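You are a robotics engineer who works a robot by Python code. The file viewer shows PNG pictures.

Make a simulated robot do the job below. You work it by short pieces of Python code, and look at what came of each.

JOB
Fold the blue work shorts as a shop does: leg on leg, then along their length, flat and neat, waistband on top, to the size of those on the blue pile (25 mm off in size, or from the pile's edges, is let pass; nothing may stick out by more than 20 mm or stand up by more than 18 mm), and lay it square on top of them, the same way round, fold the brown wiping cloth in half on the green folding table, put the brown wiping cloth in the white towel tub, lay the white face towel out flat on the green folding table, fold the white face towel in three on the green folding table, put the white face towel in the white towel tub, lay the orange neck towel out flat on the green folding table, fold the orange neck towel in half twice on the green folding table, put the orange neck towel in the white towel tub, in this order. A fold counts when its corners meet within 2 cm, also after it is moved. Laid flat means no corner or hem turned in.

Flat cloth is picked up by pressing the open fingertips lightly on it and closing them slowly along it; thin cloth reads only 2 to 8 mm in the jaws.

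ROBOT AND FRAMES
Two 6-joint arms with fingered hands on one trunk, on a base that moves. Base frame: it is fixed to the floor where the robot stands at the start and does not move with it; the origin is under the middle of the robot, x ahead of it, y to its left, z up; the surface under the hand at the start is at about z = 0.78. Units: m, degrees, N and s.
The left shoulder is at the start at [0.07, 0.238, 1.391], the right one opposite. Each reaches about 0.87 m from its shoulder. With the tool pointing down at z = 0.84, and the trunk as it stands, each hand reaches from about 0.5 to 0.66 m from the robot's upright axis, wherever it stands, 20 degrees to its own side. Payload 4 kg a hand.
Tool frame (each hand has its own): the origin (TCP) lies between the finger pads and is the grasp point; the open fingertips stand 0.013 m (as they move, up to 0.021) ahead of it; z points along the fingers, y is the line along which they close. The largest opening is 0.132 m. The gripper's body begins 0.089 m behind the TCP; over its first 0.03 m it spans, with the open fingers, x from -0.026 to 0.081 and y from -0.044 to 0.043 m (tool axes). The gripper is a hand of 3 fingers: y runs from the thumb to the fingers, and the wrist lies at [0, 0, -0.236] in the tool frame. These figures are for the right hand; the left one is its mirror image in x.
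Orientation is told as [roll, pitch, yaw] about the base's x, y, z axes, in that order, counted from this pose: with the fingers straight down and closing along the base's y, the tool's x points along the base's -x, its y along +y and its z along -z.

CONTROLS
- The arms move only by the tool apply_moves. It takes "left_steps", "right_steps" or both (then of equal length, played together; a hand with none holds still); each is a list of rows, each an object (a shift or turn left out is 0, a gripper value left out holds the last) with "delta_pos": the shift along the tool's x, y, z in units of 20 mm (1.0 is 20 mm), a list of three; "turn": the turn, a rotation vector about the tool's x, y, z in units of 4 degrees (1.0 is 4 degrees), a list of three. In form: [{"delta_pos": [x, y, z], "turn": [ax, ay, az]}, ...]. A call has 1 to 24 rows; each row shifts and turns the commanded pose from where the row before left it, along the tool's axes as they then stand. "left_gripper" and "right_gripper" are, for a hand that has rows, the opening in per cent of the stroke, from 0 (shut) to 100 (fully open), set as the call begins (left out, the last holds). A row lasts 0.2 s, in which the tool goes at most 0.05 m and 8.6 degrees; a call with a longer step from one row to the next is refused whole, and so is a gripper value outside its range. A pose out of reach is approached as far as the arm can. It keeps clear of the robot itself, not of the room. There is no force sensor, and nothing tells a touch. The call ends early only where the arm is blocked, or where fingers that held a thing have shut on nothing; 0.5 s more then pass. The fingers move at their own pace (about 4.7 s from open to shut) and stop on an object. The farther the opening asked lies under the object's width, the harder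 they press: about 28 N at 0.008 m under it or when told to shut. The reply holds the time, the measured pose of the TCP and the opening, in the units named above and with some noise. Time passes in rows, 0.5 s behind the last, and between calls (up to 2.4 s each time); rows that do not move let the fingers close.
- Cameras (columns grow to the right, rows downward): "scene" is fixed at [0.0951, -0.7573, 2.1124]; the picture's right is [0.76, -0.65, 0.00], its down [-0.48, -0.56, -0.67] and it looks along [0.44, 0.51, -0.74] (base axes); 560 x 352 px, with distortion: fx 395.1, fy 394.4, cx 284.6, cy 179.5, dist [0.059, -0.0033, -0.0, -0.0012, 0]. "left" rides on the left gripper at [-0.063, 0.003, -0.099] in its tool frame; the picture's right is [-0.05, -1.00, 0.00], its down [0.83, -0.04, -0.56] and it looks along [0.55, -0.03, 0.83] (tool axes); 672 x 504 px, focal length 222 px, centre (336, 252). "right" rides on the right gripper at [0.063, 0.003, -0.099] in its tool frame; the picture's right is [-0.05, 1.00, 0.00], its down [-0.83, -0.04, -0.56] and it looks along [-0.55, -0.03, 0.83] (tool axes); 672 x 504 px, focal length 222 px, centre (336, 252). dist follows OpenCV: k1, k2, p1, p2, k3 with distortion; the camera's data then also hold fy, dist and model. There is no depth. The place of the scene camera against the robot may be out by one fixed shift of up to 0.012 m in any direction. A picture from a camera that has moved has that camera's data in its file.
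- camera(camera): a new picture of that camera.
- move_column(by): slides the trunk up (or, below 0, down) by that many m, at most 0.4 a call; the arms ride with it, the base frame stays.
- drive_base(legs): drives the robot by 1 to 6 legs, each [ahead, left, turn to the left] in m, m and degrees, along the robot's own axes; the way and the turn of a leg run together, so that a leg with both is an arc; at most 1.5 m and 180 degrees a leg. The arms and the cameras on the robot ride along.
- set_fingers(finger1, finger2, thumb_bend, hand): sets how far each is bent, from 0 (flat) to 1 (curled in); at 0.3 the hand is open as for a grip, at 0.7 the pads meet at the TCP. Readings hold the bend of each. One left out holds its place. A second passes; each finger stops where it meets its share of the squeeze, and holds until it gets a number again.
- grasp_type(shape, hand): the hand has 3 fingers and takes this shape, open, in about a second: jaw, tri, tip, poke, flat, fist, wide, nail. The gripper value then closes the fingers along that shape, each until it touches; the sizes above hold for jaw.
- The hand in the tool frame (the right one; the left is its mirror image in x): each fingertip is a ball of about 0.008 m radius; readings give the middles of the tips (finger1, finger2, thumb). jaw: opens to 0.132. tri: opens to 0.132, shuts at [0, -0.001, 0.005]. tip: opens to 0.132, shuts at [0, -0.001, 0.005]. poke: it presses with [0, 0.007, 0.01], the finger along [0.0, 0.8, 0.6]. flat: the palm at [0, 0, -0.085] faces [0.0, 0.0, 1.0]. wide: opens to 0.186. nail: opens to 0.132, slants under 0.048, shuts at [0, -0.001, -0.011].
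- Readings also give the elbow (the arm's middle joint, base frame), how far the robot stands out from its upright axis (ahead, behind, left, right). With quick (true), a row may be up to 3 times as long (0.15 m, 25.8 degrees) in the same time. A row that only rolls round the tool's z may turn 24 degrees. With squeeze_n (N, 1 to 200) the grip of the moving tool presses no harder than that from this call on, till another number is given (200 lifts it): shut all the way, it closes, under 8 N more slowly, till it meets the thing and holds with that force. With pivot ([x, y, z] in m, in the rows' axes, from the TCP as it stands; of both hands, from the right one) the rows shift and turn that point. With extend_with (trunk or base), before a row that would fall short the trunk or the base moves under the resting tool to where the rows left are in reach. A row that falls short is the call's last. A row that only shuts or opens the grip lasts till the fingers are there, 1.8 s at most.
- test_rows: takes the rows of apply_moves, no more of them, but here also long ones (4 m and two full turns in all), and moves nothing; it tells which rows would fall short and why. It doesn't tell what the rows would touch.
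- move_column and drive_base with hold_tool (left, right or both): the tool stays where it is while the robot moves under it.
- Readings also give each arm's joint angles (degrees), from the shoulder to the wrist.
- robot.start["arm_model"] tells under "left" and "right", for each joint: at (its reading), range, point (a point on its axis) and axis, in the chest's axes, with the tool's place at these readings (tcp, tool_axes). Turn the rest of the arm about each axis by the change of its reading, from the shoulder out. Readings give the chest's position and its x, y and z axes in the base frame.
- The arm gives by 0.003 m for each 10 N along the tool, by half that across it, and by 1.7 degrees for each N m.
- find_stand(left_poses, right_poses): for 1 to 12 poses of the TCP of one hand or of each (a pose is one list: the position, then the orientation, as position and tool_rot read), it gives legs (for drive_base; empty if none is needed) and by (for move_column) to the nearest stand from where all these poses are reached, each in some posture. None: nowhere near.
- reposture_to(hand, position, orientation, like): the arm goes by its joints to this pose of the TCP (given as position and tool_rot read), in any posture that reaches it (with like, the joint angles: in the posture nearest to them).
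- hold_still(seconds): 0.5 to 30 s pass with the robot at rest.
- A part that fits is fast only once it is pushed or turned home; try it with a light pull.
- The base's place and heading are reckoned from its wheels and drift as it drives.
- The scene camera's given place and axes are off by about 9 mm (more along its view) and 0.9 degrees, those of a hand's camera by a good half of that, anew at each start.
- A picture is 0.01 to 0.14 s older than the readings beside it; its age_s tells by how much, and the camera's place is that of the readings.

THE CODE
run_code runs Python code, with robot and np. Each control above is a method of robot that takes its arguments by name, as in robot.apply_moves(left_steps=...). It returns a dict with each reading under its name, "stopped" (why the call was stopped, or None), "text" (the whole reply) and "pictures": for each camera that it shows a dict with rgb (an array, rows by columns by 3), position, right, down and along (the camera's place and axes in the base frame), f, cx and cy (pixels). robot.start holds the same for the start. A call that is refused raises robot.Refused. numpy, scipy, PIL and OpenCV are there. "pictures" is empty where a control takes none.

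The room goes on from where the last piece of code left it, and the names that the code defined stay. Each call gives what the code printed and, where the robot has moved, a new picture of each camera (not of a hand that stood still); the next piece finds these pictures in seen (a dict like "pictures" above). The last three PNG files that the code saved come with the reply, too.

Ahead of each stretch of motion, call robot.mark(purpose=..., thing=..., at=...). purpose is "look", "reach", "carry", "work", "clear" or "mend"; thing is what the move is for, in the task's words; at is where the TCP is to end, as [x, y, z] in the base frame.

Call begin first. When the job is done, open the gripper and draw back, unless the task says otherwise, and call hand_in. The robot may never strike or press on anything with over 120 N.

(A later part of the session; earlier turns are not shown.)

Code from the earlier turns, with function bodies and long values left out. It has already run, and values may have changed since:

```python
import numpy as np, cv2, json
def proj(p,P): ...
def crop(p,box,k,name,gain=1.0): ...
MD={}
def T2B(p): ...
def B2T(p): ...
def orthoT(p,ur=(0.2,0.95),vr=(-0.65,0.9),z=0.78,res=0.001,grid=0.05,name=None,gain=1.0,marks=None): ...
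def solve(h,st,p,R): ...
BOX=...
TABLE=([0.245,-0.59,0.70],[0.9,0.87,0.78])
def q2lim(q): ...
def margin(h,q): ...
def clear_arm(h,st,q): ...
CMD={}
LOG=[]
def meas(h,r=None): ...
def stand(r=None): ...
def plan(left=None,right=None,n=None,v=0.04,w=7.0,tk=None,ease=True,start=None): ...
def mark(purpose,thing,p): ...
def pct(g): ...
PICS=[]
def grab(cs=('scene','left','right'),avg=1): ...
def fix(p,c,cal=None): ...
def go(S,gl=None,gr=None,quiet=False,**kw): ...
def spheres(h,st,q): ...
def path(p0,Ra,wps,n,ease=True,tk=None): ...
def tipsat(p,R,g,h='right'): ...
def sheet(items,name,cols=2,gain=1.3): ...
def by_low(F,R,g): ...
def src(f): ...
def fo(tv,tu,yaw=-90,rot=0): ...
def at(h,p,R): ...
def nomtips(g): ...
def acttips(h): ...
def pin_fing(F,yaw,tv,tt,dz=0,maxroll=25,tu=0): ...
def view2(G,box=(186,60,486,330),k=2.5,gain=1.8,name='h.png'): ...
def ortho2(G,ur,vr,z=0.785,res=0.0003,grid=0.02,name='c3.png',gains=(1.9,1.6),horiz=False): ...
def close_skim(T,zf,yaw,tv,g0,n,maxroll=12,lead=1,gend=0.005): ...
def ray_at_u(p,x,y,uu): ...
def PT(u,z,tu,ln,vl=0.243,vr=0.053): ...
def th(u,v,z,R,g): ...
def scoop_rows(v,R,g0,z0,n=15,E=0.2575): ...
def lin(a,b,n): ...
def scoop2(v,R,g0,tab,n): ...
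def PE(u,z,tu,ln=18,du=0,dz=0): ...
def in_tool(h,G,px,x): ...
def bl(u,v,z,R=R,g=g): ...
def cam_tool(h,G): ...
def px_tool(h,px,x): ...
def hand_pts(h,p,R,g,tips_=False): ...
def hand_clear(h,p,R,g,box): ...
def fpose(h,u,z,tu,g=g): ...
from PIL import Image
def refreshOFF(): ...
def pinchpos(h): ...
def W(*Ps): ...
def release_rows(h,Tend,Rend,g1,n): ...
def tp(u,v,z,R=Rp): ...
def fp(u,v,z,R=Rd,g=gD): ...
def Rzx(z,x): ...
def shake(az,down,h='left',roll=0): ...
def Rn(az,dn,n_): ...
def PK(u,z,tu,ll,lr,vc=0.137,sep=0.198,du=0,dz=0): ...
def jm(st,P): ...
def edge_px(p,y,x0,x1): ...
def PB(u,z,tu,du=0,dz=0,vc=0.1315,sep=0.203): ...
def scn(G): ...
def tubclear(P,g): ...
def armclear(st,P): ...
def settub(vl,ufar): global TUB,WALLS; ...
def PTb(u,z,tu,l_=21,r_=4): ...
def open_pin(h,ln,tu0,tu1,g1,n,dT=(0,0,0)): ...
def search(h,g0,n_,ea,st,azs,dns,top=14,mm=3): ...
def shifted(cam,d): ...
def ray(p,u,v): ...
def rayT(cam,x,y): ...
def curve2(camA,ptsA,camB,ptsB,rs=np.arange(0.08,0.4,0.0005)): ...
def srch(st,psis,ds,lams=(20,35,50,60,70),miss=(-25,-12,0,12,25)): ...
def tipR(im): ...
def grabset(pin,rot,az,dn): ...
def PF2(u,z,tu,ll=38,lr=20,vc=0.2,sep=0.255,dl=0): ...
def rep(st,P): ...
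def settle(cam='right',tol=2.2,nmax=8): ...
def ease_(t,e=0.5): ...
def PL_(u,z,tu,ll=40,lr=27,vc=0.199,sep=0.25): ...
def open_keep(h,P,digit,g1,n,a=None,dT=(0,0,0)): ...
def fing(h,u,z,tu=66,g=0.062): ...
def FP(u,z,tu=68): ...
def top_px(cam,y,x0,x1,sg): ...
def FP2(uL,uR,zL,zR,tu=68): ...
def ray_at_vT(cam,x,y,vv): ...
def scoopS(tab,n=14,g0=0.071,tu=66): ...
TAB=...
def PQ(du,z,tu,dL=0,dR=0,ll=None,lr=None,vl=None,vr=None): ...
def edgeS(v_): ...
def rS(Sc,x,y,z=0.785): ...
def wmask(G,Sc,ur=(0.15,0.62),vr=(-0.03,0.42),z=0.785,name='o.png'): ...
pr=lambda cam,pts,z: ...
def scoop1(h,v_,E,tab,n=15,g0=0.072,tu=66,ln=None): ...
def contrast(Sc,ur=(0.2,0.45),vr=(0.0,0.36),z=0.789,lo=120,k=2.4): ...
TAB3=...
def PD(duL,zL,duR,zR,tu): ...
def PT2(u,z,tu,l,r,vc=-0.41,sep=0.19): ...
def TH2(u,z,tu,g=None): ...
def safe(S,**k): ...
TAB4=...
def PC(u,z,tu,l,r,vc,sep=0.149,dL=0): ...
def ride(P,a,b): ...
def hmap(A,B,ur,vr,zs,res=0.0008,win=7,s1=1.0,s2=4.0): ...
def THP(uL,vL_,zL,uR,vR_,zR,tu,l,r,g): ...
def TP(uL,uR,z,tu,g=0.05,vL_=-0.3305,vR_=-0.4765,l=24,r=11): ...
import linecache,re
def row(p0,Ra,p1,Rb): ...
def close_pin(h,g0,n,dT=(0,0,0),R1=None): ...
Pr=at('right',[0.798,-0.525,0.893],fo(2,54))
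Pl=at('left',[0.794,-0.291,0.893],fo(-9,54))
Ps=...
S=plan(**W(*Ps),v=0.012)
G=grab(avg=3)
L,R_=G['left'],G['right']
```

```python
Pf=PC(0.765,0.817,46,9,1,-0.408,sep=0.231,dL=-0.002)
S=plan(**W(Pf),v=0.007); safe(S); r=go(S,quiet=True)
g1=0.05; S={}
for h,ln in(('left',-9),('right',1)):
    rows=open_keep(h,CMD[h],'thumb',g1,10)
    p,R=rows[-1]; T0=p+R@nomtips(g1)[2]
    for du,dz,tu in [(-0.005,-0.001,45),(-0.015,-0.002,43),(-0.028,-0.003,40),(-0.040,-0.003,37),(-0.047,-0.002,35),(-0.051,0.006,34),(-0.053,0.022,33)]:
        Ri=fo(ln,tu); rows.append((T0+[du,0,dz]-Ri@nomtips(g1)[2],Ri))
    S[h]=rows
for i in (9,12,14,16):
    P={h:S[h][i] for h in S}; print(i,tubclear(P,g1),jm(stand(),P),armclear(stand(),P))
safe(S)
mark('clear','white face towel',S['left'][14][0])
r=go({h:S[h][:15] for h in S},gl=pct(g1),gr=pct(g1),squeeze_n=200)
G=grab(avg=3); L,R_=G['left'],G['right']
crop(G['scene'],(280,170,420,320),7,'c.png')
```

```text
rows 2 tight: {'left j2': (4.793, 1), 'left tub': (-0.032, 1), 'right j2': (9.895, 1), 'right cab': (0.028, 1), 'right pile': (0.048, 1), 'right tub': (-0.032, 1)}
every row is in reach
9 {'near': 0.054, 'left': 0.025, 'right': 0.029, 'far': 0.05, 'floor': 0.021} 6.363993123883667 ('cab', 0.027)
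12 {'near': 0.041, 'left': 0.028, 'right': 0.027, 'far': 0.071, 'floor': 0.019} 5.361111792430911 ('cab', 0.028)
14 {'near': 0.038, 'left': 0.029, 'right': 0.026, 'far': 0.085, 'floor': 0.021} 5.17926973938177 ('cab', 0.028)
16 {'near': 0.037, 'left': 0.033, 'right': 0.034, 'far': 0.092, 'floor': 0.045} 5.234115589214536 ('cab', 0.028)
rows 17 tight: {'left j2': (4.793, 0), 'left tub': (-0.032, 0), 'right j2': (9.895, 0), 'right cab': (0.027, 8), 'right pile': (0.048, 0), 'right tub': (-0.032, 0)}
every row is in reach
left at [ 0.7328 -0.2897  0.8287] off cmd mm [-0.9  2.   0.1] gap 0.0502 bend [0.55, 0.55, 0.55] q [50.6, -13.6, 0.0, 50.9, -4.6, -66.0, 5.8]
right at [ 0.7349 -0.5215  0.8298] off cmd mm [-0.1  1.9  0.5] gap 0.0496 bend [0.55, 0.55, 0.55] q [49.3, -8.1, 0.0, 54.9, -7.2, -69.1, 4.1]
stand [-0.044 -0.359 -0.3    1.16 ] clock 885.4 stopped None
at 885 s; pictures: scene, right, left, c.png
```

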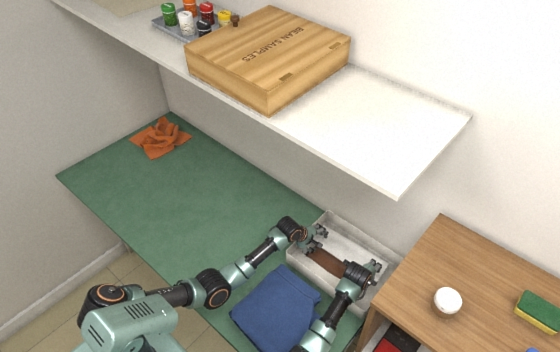

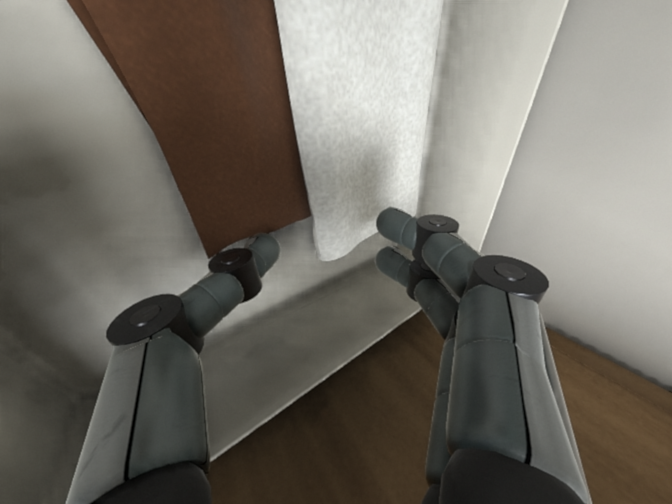

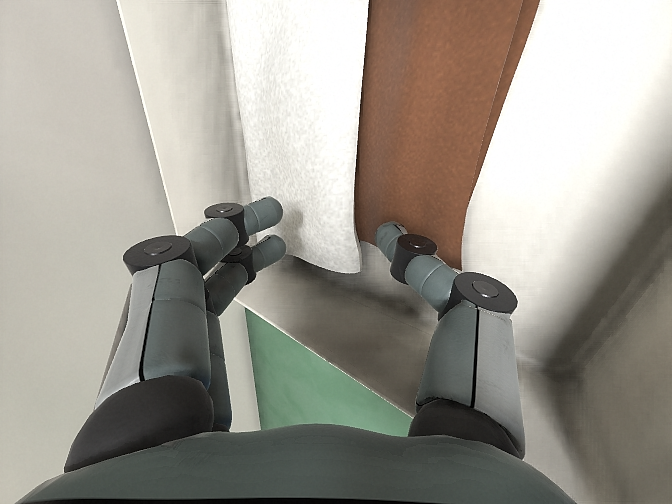

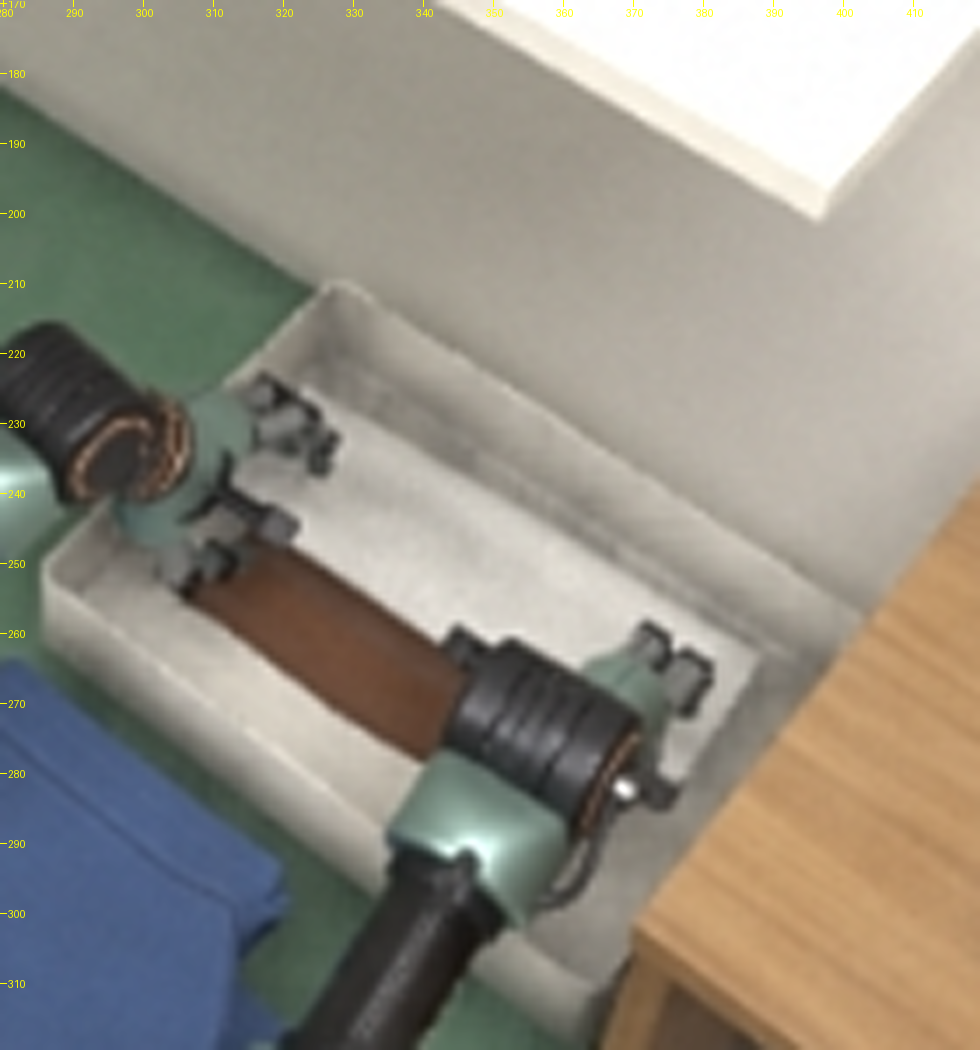

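```python
Glow=G
Pa={h:S[h][16] for h in S}
Pb=PT2(0.735,0.93,36,12,4,-0.405,0.21)
S2=plan(**W(Pa,Pb),v=0.03); safe(S2)
mark('clear','white face towel',Pb['left'][0])
r=go(S2)
G=grab(avg=3); L,R_=G['left'],G['right']; Ghi=G
ur=(0.66,0.88); vr=(-0.58,-0.23); zs=np.arange(0.784,0.84,0.001)
for A,B in[(Ghi['left'],Glow['left']),(Ghi['right'],Glow['right'])]:
    Z,Q=hmap(A,B,ur,vr,zs)
    print('v:   ',' '.join('%5.2f'%v for v in np.arange(-0.26,-0.561,-0.02)))
    for u in np.arange(0.845,0.70,-0.015):
        i=int((ur[1]-u)/0.0008)
        print('%.3f'%u,' '.join(('%5d'%round((Z[i,j]-0.786)*1000) if Q[i,j]>0.35 else '    .') for j in [int((vr[1]-v)/0.0008) for v in np.arange(-0.26,-0.561,-0.02)]))
a=orthoT(L,(0.64,0.88),(-0.60,-0.22),z=0.80,res=0.0005,grid=0.02); b=orthoT(R_,(0.64,0.88),(-0.60,-0.22),z=0.80,res=0.0005,grid=0.02)
Image.fromarray(np.vstack([np.array(a),np.array(b)])).save('a.png')
crop(G['scene'],(280,170,420,320),7,'c.png')
```

```text
rows 5 tight: {'left j2': (5.074, 0), 'left tub': (-0.008, 0), 'right j2': (10.456, 0), 'right cab': (0.027, 2), 'right tub': (-0.006, 0)}
every row is in reach
left at [ 0.7315 -0.2966  0.9346] off cmd mm [-0.6  2.3  0.6] gap 0.0502 bend [0.55, 0.55, 0.55] q [55.9, -14.1, 0.0, 59.9, -1.4, -79.2, 5.4]
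right at [ 0.7315 -0.5082  0.9345] off cmd mm [-0.5  2.1  0.5] gap 0.0496 bend [0.55, 0.55, 0.55] q [54.8, -9.0, 0.0, 63.8, -4.6, -82.6, 3.2]
stand [-0.044 -0.359 -0.3    1.16 ] clock 886.8 stopped None
v:    -0.26 -0.28 -0.30 -0.32 -0.34 -0.36 -0.38 -0.40 -0.42 -0.44 -0.46 -0.48 -0.50 -0.52 -0.54 -0.56
0.845    29     .     .    18    31    38    29    24     .     .     .     .     .     .     .     .
0.830     .     .    18    18    17    29    17    26     .     .     .     .     .     .     .     .
0.815     .    38    36    20    20    20    17    15     .     .     .     .     .     .     .     .
0.800     .     .     .    18    20    21    18    15     .     .     .     .     .     .     .     .
0.785    16     .    19    21    24    24    20     .     .     .     .     .     .     .     .     .
0.770    18     .    22    24    25    24    20     .     .     .     .     .     .     .     .     .
0.755     .     .    25    26    24    22    18     .     .     .     .     .     .     .     .     .
0.740     .    19    18    17    13    11     9     .     .     .     .     .     .     .     .     .
0.725     .     5    19    17    16    12    11     .     .     .     .     .     .     .     .     .
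0.710    41    53     .     3     3     2     3     .     .     .     .     .     .     .     .     .
v:    -0.26 -0.28 -0.30 -0.32 -0.34 -0.36 -0.38 -0.40 -0.42 -0.44 -0.46 -0.48 -0.50 -0.52 -0.54 -0.56
0.845     .     .     .     .     .     .     .     .     .     .     .     .     .     .     .    10
0.830     .     .     .     .     .     .     .     .    26    15    14    24    16    17     .     .
0.815     .     .     .     .     .     .     .     .    15    17    16    17    17    18     .     .
0.800     .     .     .     .     .     .     .     .    14    15    15    16    17     .     .     .
0.785     .     .     .     .     .     .     .     .     .    16    16    16    17    17    15     .
0.770     .     .     .     .     .     .     .     .     .    17    17    17    18    18    19     .
0.755     .     .     .     .     .     .     .     .     .    18    19    20    21    22    22     .
0.740     .     .     .     .     .     .     .     .     .    14    15    15    15    16    11     .
0.725     .     .     .     .     .     .     .     .     .    14    15    15    15    10    49     .
0.710     .     .     .     .     .     .     .     .     .     5     2     5    16    53    43     .
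at 887 s; pictures: scene, right, left, a.png, c.png
```

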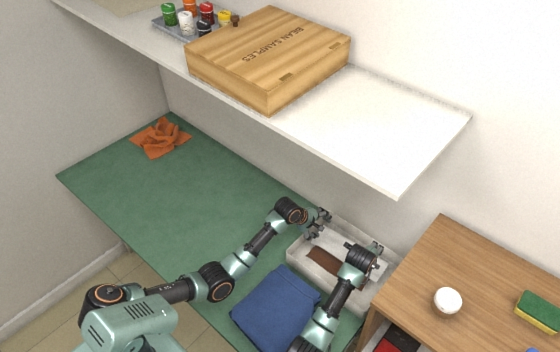

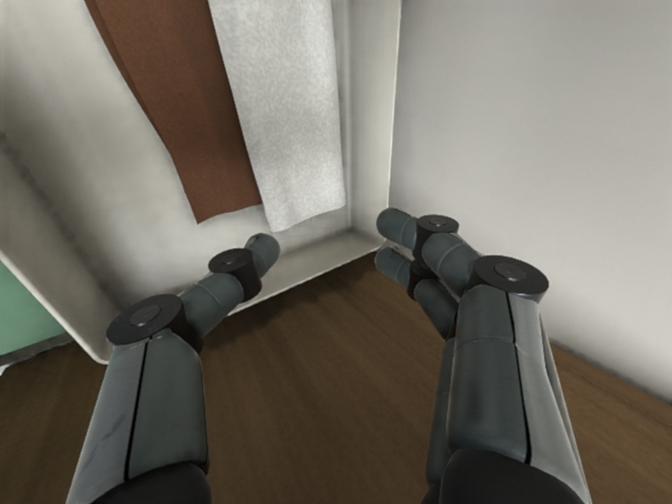

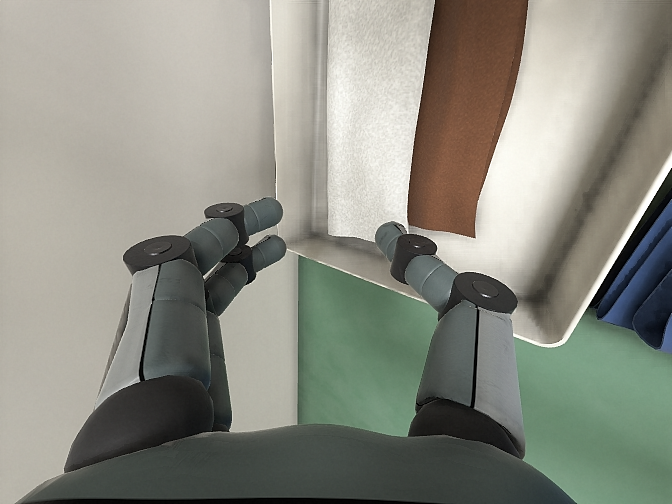

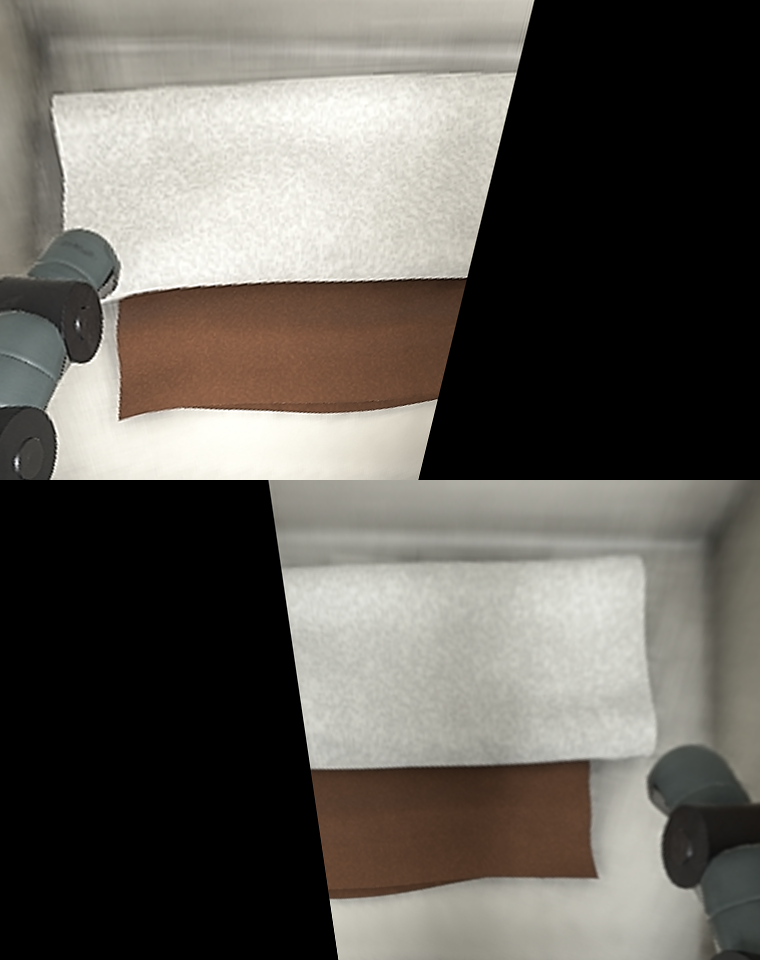

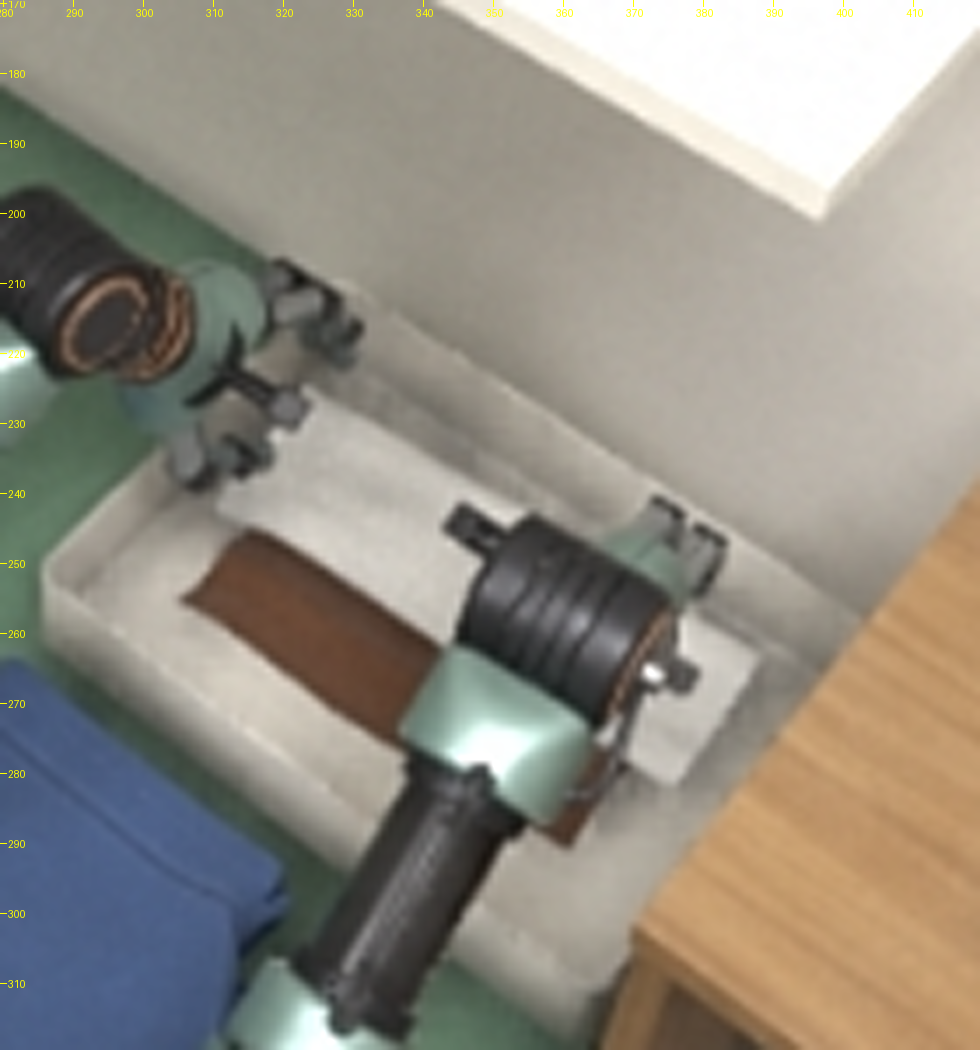

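```python
Gs=grab(('scene',),avg=8); Sc=scn(Gs)
crop(Sc,(115,100,205,170),11,'a.png',gain=1.3)
best=[]
for k,(t,o) in enumerate(PICS):
    for c,p in o.items():
        if c=='scene': continue
        im=p['rgb'].astype(int); m=(im[...,0]>110)&(im[...,0]-im[...,2]>75)&(im[...,0]>1.65*im[...,1])
        cam=fix(p,c); xy=proj(cam,T2B([0.72,0.70,0.79]))
        xy=np.ravel(xy)
        if np.dot(T2B([0.72,0.70,0.79])-cam['position'],cam['along'])>0 and 0<xy[0]<672 and 0<xy[1]<504:
            x0,y0=int(xy[0]),int(xy[1]); best.append((int(m[max(0,y0-110):y0+110,max(0,x0-110):x0+110].sum()),k,c,round(t),x0,y0,B2T(cam['position']).round(2).tolist()))
best.sort(reverse=True); print(*best[:14],sep='\n')
```

```text
(28290, 87, 'left', 306, 125, 139, [0.48, 0.68, 0.99])
(25252, 89, 'left', 312, 70, 175, [0.45, 0.67, 0.96])
(24335, 93, 'left', 319, 61, 171, [0.45, 0.67, 0.95])
(24089, 92, 'left', 319, 60, 171, [0.45, 0.67, 0.95])
(23806, 98, 'left', 337, 34, 177, [0.48, 0.66, 0.94])
(23653, 97, 'left', 337, 34, 177, [0.48, 0.66, 0.94])
(23289, 87, 'right', 306, 535, 43, [0.49, 0.54, 1.0])
(20401, 89, 'right', 312, 574, 38, [0.45, 0.51, 0.96])
(20160, 93, 'right', 319, 577, 37, [0.45, 0.51, 0.96])
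(19907, 92, 'right', 319, 577, 37, [0.45, 0.51, 0.96])
(18746, 2, 'left', 20, 83, 234, [0.82, 0.53, 0.98])
(18746, 1, 'left', 16, 95, 246, [0.81, 0.55, 0.92])
(17743, 182, 'left', 626, 331, 332, [0.54, 0.56, 0.97])
(17528, 185, 'left', 640, 543, 416, [0.65, 0.46, 1.23])
at 887 s; pictures: a.png
```

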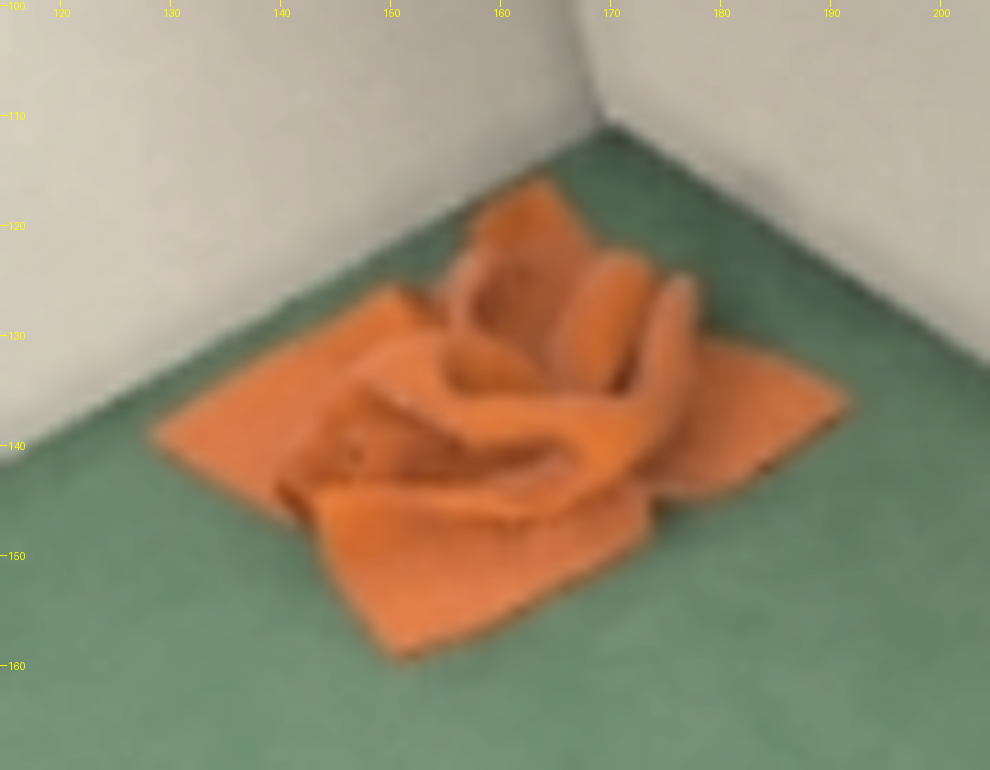

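```python
def old(k,c): return fix(PICS[k][1][c],c)
sheet([old(87,'left')['rgb'],old(87,'right')['rgb'],old(2,'left')['rgb'],old(185,'left')['rgb']],'a.png',gain=1.15)
ims=[orthoT(old(k,c),(0.55,0.92),(0.5,0.87),z=0.783,res=0.0007,grid=0.05) for k,c in((87,'left'),(87,'right'),(2,'left'),(185,'left'))]
sheet(ims,'b.png',gain=1.15)
print(pr(Sc,[(128,139),(151,159.5),(192,136),(164,115.5),(169.5,110.5)],0.783))
```

```text
[[0.637, 0.806], [0.621, 0.599], [0.861, 0.583], [0.873, 0.824], [0.92, 0.836]]
at 887 s; pictures: a.png, b.png
```

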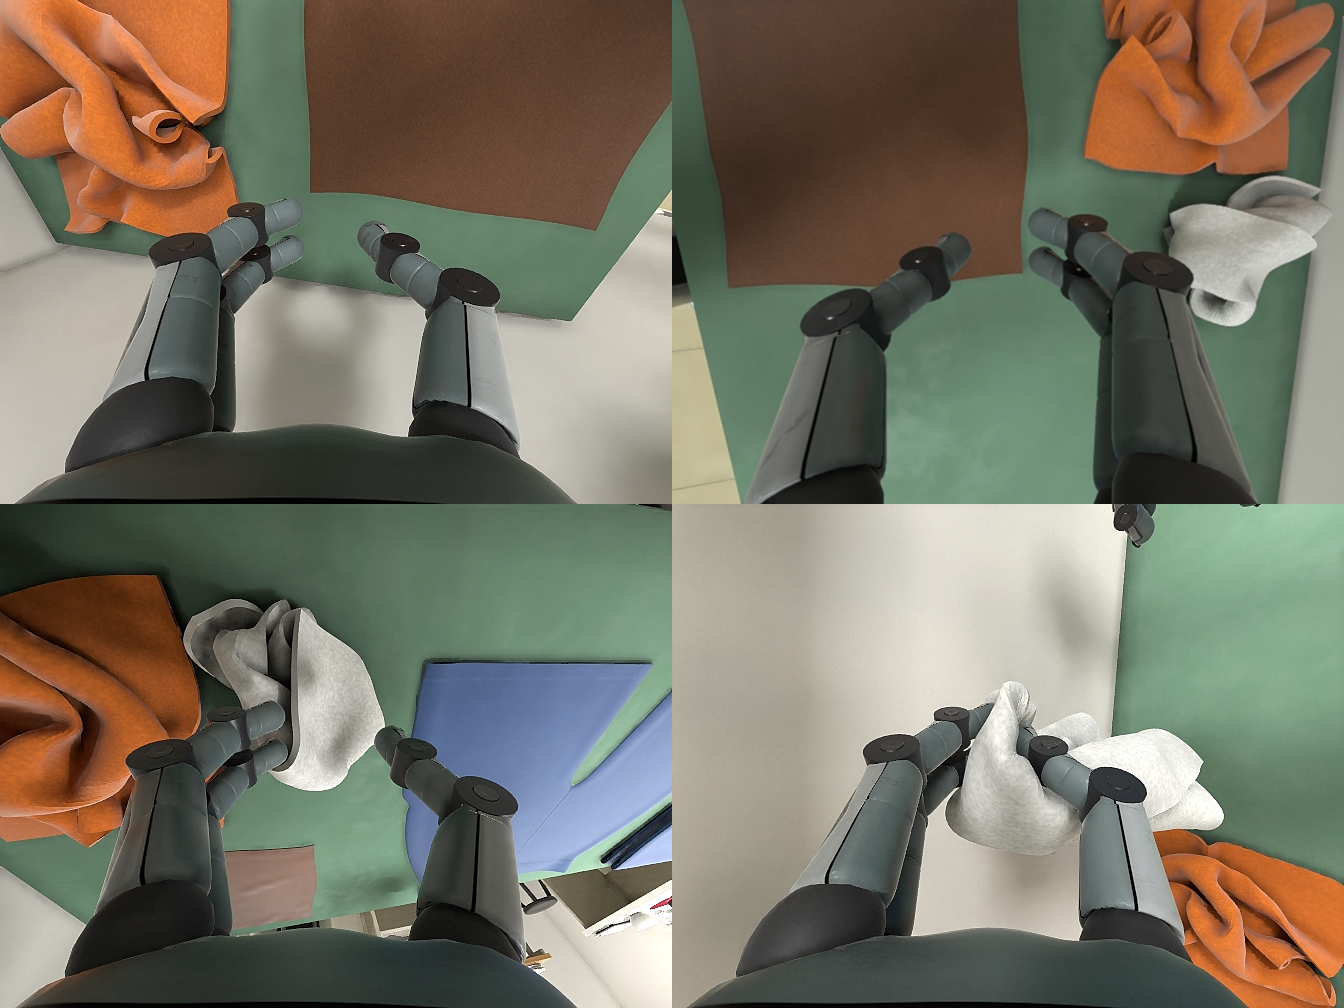

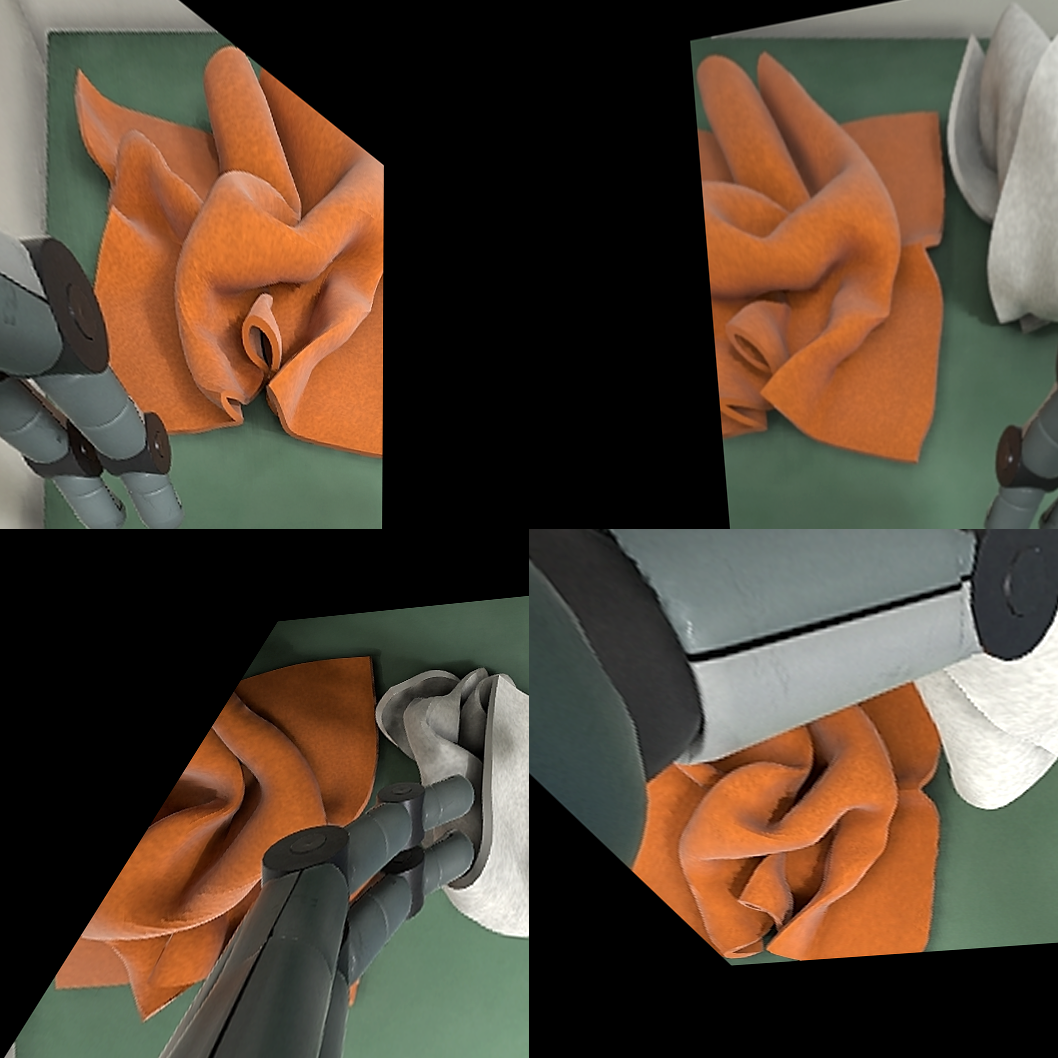

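```python
CODE={int(k[4:]):''.join(v[2]) for k,v in linecache.cache.items() if re.fullmatch(r'code\d+',k) and len(v)>=3}
print(len(CODE),max(CODE))
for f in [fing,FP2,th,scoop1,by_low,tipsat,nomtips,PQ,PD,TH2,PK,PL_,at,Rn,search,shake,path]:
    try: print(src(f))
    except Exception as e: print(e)
print('TAB',np.array(TAB).tolist(),'\nTAB3',np.array(TAB3).tolist(),'\nTAB4',np.array(TAB4).tolist())
print([k for k in sorted(CODE) if 'FP2(' in CODE[k] and 'go(' in CODE[k]],[k for k in sorted(CODE) if 'scoop1(' in CODE[k] and k>300])
```

```text
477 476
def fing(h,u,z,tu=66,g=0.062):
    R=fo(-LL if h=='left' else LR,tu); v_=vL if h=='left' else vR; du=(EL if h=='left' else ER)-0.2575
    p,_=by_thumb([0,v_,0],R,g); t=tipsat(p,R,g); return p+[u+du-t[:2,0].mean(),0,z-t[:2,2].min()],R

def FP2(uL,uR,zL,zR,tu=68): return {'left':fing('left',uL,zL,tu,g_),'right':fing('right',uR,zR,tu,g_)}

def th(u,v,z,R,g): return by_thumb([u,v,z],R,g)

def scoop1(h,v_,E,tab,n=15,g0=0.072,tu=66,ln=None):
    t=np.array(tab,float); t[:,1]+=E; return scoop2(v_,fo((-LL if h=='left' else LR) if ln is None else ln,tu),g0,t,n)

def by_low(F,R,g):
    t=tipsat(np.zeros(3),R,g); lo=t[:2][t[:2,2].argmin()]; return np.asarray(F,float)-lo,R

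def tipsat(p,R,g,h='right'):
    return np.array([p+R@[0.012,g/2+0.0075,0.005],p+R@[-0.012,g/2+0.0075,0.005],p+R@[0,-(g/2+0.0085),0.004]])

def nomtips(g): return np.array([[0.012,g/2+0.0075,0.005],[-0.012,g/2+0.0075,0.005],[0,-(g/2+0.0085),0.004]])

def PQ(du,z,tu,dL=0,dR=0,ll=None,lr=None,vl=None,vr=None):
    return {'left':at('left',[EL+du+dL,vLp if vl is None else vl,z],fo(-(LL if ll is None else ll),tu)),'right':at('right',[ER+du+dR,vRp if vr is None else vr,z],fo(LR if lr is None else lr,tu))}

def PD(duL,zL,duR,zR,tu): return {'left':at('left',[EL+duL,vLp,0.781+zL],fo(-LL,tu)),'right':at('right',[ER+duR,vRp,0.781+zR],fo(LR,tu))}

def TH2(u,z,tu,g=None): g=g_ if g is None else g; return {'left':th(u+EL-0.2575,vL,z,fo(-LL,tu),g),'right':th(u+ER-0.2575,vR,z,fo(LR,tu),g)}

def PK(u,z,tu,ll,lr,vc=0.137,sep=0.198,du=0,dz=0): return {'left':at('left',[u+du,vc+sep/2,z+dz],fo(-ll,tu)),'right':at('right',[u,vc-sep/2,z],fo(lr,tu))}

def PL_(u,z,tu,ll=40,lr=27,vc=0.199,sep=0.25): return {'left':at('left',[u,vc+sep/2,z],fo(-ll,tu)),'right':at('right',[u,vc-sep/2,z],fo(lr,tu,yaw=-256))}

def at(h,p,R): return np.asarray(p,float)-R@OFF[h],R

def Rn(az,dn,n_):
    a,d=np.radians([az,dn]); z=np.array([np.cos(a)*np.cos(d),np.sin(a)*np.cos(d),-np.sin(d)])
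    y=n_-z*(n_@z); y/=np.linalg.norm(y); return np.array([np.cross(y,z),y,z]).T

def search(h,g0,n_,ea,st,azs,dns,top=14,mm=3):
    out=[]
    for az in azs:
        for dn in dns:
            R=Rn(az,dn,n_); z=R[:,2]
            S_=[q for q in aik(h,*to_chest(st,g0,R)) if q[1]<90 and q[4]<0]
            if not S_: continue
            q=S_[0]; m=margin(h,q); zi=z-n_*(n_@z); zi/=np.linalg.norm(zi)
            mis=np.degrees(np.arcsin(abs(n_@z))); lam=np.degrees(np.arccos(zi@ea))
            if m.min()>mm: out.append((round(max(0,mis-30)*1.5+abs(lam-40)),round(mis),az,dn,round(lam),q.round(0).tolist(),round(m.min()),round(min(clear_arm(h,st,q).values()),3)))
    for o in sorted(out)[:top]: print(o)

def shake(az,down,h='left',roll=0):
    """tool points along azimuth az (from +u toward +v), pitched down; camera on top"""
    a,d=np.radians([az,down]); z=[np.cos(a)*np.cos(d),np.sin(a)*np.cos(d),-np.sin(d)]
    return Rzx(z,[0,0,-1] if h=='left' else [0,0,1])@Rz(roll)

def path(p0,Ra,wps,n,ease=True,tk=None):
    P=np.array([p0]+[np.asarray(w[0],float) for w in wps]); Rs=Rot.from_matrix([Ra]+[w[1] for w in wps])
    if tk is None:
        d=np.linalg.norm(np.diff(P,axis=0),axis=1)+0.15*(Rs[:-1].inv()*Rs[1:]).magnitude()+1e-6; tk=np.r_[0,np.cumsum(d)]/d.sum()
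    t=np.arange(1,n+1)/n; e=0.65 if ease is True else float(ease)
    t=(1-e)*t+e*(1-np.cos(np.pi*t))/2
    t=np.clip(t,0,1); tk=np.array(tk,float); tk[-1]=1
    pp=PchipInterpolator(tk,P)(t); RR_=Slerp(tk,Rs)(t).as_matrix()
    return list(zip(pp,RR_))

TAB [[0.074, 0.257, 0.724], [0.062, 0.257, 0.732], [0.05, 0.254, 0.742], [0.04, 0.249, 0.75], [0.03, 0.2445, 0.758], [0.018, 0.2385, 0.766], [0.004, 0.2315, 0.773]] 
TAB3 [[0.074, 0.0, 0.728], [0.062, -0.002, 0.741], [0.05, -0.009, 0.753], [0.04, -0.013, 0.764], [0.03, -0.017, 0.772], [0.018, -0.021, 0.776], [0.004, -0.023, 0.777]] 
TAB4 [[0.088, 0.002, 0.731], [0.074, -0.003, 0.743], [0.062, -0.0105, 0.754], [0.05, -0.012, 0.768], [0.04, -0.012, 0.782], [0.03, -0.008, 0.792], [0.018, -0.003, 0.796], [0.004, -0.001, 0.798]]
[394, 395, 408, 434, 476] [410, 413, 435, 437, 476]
at 887 s; pictures: none, as the robot has not moved
```

```python
print(robot.start['arm_model']['left'] if False else [ (j['range']) for j in robot.start['arm_model']['left']['joints']] if 'joints' in robot.start['arm_model']['left'] else list(robot.start['arm_model']['left'])[:5])
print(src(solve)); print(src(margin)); print(TABLE)
BOX['leftwall']=([-3,0.832,0],[2,2,3]); BOX['back']=([0.90,-3,0],[2,3,3])
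def TT(TL,TR,tu,l,r,g,rot=0,tuR=None):
    Rl_,Rr_=fo(-l,tu,rot=rot),fo(r,tu if tuR is None else tuR,rot=rot); t=nomtips(g)[2]
    return {'left':(np.array(TL)-Rl_@t,Rl_),'right':(np.array(TR)-Rr_@t,Rr_)}
def both(st,P):
    Q={h:solve(h,st,*P[h]) for h in P}
    if any(q is None for q in Q.values()): return None
    m=min((margin(h,Q[h])*[1,1,0.6,1,1,1]).min() for h in Q)
    c={h[0]+k:v for h in Q for k,v in clear_arm(h,st,Q[h]).items()}
    if len(Q)==2:
        A,ra=spheres('left',st,Q['left']);B,rb=spheres('right',st,Q['right'])
        c['arms']=float((np.linalg.norm(A[:,None]-B[None],axis=-1)-ra[:,None]-rb[None]).min())
    k=min(c,key=c.get); return round(float(m),1),k,round(c[k],3)
out=[]
import itertools
for ub,vb,hd,tz in itertools.product((-0.15,-0.08,0.0),(0.40,0.45,0.49),(0,8,16,24),(1.238,1.32)):
    st=np.array([ub,vb,hd,tz]); b0=None
    for l,r in itertools.product((-14,-8),(30,40)):
        o=both(st,TT([0.665,0.772,0.787],[0.652,0.625,0.787],27,l,r,0.09))
        if o and (b0 is None or min(o[0]/300,o[2])>b0[0]): b0=(min(o[0]/300,o[2]),l,r,o)
    if b0 and b0[0]>0.008: out.append((round(b0[0],3),st.tolist(),b0[1:]))
out.sort(reverse=True); print(*out[:20],sep='\n')
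```

```text
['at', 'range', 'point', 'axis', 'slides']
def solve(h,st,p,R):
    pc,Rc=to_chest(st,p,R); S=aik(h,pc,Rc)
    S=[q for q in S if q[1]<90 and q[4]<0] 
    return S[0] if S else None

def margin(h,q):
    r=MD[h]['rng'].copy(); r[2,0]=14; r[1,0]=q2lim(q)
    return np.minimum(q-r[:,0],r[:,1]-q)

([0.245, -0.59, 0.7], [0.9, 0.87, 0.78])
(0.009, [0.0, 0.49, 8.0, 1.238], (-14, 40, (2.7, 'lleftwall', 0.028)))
at 887 s; pictures: none, as the robot has not moved
```

```python
print(MD['left']['rng'].tolist(),MD['right']['rng'].tolist()); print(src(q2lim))
def best1(st,h,T,tus,lns,g=0.09,rots=(0,)):
    b=None
    for tu,ln,rot in itertools.product(tus,lns,rots):
        R=fo(ln,tu,rot=rot); o=both(st,{h:(np.array(T)-R@nomtips(g)[2],R)})
        if o:
            s_=min(o[0]/300,o[2])
            if b is None or s_>b[0]: b=(round(s_,3),tu,ln,rot,o)
    return b
out=[]
for ub,vb,hd,tz in itertools.product((-0.1,-0.03,0.04),(0.42,0.48),(6,12,18,24),(1.2,1.28)):
    st=np.array([ub,vb,hd,tz])
    a=best1(st,'right',[0.652,0.625,0.787],(25,35),(25,35)); 
    if not a or a[0]<0.01: continue
    b=best1(st,'left',[0.665,0.772,0.787],(25,35),(4,10,16))
    if b: out.append((min(a[0],b[0]),st.tolist(),a,b))
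out.sort(reverse=True); print(*out[:12],sep='\n')
```

```text
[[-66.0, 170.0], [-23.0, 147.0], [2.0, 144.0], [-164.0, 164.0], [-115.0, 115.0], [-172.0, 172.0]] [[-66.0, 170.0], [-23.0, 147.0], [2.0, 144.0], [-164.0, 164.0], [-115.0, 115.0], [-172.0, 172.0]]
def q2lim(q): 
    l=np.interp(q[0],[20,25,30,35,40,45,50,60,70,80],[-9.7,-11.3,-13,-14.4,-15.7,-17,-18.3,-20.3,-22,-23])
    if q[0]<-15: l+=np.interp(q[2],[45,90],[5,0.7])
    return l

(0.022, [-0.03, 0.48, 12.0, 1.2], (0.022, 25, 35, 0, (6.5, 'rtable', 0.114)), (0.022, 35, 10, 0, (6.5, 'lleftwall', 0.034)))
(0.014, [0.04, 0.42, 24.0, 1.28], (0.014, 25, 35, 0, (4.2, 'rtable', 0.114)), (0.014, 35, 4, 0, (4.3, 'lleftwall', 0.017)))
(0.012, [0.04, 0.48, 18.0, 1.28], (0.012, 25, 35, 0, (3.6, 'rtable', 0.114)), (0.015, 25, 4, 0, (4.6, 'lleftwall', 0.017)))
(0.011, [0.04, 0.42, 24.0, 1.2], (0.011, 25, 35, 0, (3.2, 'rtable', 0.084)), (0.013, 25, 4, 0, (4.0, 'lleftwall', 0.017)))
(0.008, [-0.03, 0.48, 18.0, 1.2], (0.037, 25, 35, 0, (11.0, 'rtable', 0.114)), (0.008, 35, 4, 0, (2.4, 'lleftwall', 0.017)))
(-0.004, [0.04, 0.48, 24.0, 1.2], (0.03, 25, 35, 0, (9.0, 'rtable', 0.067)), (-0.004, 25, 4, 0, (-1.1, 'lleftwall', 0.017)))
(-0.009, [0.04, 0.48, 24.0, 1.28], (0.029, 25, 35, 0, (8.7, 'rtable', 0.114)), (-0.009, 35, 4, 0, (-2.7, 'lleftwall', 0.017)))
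at 887 s; pictures: none, as the robot has not moved
```

```python
def stand_of(r):
    x,y,hd=r['robot x, y, heading']; p=B2T([x,y,0]); return np.array([p[0],p[1],hd-7.5,r['chest position'][2]])
LT=[(r['clock'],stand_of(r)) for r in LOG if 'robot x, y, heading' in r]
def stand_at(t): return min(LT,key=lambda a:abs(a[0]-t))[1]
print(stand_at(886),stand())
seen_st=[]
for t,s_ in LT:
    if not seen_st or np.abs(s_[:3]-seen_st[-1][1][:3]).max()>0.6 or np.linalg.norm(s_[:2]-seen_st[-1][1][:2])>0.03: seen_st.append((t,s_))
print([(round(t),s_.round(2).tolist()) for t,s_ in seen_st])
cand=[]
for k,(t,o) in enumerate(PICS):
    s_=stand_at(t)
    for c,p in o.items():
        cam=fix(p,c); X=T2B([s_[0]+0.15,s_[1]+0.15,0.25])
        if np.dot(X-cam['position'],cam['along'])<=0: continue
        xy=np.ravel(proj(cam,X)); Hh,Ww=cam['rgb'].shape[:2]
        if 20<xy[0]<Ww-20 and 20<xy[1]<Hh-10:
            o_=B2T(cam['position']); Xt=B2T(X); f=(o_[2]-0.78)/(o_[2]-0.25); uu=o_[0]+f*(Xt[0]-o_[0])
            if uu<0.22: cand.append((k,c,round(t),xy.round(0).tolist(),s_.round(2).tolist()))
print(len(cand)); print(*cand[:40],sep='\n')
```

```text
[-0.04597188 -0.35685239 -0.3         1.1598    ] [-0.04442174 -0.35904952 -0.3         1.1598    ]
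[(4, [0.0, 0.0, -7.2, 1.39]), (8, [0.2, 0.52, -20.8, 1.39]), (52, [0.2, 0.32, -20.8, 1.39]), (57, [0.18, 0.18, -33.0, 1.39]), (72, [-0.28, 0.06, -2.6, 1.34]), (118, [-0.19, -0.29, -3.2, 1.34]), (139, [-0.32, -0.29, -2.9, 1.34]), (141, [-0.4, -0.28, -3.0, 1.34]), (155, [-0.09, 0.15, -3.4, 1.34]), (163, [-0.31, 0.15, -3.7, 1.34]), (176, [0.03, 0.06, 0.7, 1.34]), (232, [-0.27, 0.06, 0.0, 1.25]), (248, [-0.13, 0.06, 0.0, 1.25]), (263, [-0.18, -0.37, 0.0, 1.25]), (271, [-0.34, -0.37, 0.3, 1.25]), (294, [-0.18, -0.19, -0.2, 1.25]), (306, [-0.12, 0.5, 7.7, 1.25]), (345, [-0.14, 0.13, 0.3, 1.28]), (353, [-0.2, 0.14, 0.3, 1.28]), (367, [-0.24, 0.14, 0.5, 1.28]), (380, [-0.41, 0.13, 0.5, 1.28]), (394, [-0.52, 0.14, 0.4, 1.28]), (550, [-0.39, 0.13, 0.1, 1.0]), (592, [-0.05, -0.36, 0.6, 1.15]), (623, [0.1, 0.42, -1.9, 1.25]), (643, [-0.39, 0.21, -0.5, 1.25]), (695, [-0.23, 0.22, -0.7, 1.24]), (816, [-0.36, 0.22, -0.3, 1.24]), (838, [-0.05, -0.36, -0.2, 1.16])]
77
(19, 'right', 72, [350.0, 100.0], [-0.28, 0.06, -2.6, 1.34])
(35, 'left', 139, [538.0, 190.0], [-0.32, -0.29, -2.9, 1.34])
(35, 'right', 139, [115.0, 63.0], [-0.32, -0.29, -2.9, 1.34])
(36, 'left', 139, [538.0, 190.0], [-0.32, -0.29, -2.9, 1.34])
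(36, 'right', 139, [116.0, 63.0], [-0.32, -0.29, -2.9, 1.34])
(37, 'left', 139, [538.0, 190.0], [-0.32, -0.29, -2.9, 1.34])
(37, 'right', 139, [116.0, 63.0], [-0.32, -0.29, -2.9, 1.34])
(38, 'left', 141, [539.0, 190.0], [-0.4, -0.28, -3.0, 1.34])
(38, 'right', 141, [114.0, 61.0], [-0.4, -0.28, -3.0, 1.34])
(39, 'left', 141, [539.0, 190.0], [-0.4, -0.28, -3.0, 1.34])
(39, 'right', 141, [114.0, 62.0], [-0.4, -0.28, -3.0, 1.34])
(40, 'left', 144, [539.0, 203.0], [-0.4, -0.28, -3.0, 1.34])
(40, 'right', 144, [117.0, 45.0], [-0.4, -0.28, -3.0, 1.34])
(42, 'scene', 155, [118.0, 332.0], [-0.09, 0.15, -3.4, 1.34])
(43, 'scene', 161, [118.0, 332.0], [-0.09, 0.15, -3.4, 1.34])
(45, 'left', 168, [506.0, 203.0], [-0.31, 0.15, -3.7, 1.34])
(45, 'right', 168, [168.0, 48.0], [-0.31, 0.15, -3.7, 1.34])
(46, 'left', 173, [533.0, 153.0], [-0.31, 0.15, -3.7, 1.34])
(47, 'left', 173, [533.0, 153.0], [-0.31, 0.15, -3.7, 1.34])
(48, 'scene', 176, [152.0, 326.0], [0.03, 0.06, 0.7, 1.34])
(51, 'scene', 187, [152.0, 326.0], [0.03, 0.06, 0.7, 1.25])
(52, 'scene', 191, [152.0, 326.0], [0.03, 0.06, 0.7, 1.25])
(53, 'scene', 193, [152.0, 326.0], [0.03, 0.06, 0.7, 1.25])
(54, 'scene', 196, [152.0, 326.0], [0.03, 0.06, 0.7, 1.25])
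(55, 'scene', 200, [152.0, 326.0], [0.03, 0.06, 0.7, 1.25])
(56, 'scene', 203, [152.0, 326.0], [0.03, 0.06, 0.7, 1.25])
(57, 'scene', 208, [152.0, 326.0], [0.03, 0.06, 0.7, 1.25])
(58, 'scene', 212, [152.0, 326.0], [0.03, 0.06, 0.7, 1.25])
(61, 'scene', 218, [152.0, 326.0], [0.03, 0.06, 0.7, 1.25])
(65, 'scene', 230, [152.0, 326.0], [0.03, 0.06, 0.7, 1.25])
(68, 'left', 241, [491.0, 218.0], [-0.27, 0.06, 0.1, 1.25])
(68, 'right', 241, [135.0, 106.0], [-0.27, 0.06, 0.1, 1.25])
(69, 'left', 246, [488.0, 212.0], [-0.27, 0.06, 0.1, 1.25])
(69, 'right', 246, [157.0, 120.0], [-0.27, 0.06, 0.1, 1.25])
(79, 'left', 282, [546.0, 222.0], [-0.34, -0.37, 0.3, 1.25])
(79, 'right', 282, [71.0, 87.0], [-0.34, -0.37, 0.3, 1.25])
(80, 'left', 285, [583.0, 233.0], [-0.34, -0.37, 0.3, 1.25])
(80, 'right', 285, [32.0, 114.0], [-0.34, -0.37, 0.3, 1.25])
(81, 'left', 285, [583.0, 233.0], [-0.34, -0.37, 0.3, 1.25])
(81, 'right', 285, [32.0, 114.0], [-0.34, -0.37, 0.3, 1.25])
at 887 s; pictures: none, as the robot has not moved
```

```python
sheet([old(19,'right')['rgb'],old(38,'left')['rgb'],old(45,'left')['rgb'],old(69,'left')['rgb']],'a.png',gain=1.3)
k52=[k for k,(t,o) in enumerate(PICS) if 'scene' in o and t<70]; print(k52)
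ims=[cv2.resize(PICS[k][1]['scene']['rgb'][120:352,0:280],None,fx=2.4,fy=2.4,interpolation=cv2.INTER_CUBIC) for k in (k52[0],k52[1],k52[-1],48)]
sheet(ims,'b.png',gain=1.2)
print([(round(r['clock']),r['stands out']) for r in LOG[:12] if 'stands out' in r], robot.start.get('stands out'))
print(min(r['stands out'][1] for r in LOG if 'stands out' in r),min(r['stands out'][0] for r in LOG if 'stands out' in r))
```

```text
[0, 6, 12, 13, 14, 15, 16, 17, 18]
[(4, [0.61, 0.24, 0.3, 0.3]), (8, [0.61, 0.25, 0.3, 0.3]), (10, [0.64, 0.25, 0.3, 0.3]), (14, [0.64, 0.25, 0.3, 0.3]), (16, [0.58, 0.25, 0.29, 0.3]), (18, [0.58, 0.25, 0.29, 0.3]), (20, [0.6, 0.25, 0.29, 0.3]), (23, [0.65, 0.25, 0.3, 0.3]), (24, [0.65, 0.25, 0.3, 0.3]), (25, [0.65, 0.25, 0.3, 0.3]), (27, [0.65, 0.25, 0.3, 0.3]), (28, [0.65, 0.25, 0.3, 0.3])] [0.63, 0.24, 0.44, 0.3]
0.24 0.42
at 887 s; pictures: a.png, b.png
```

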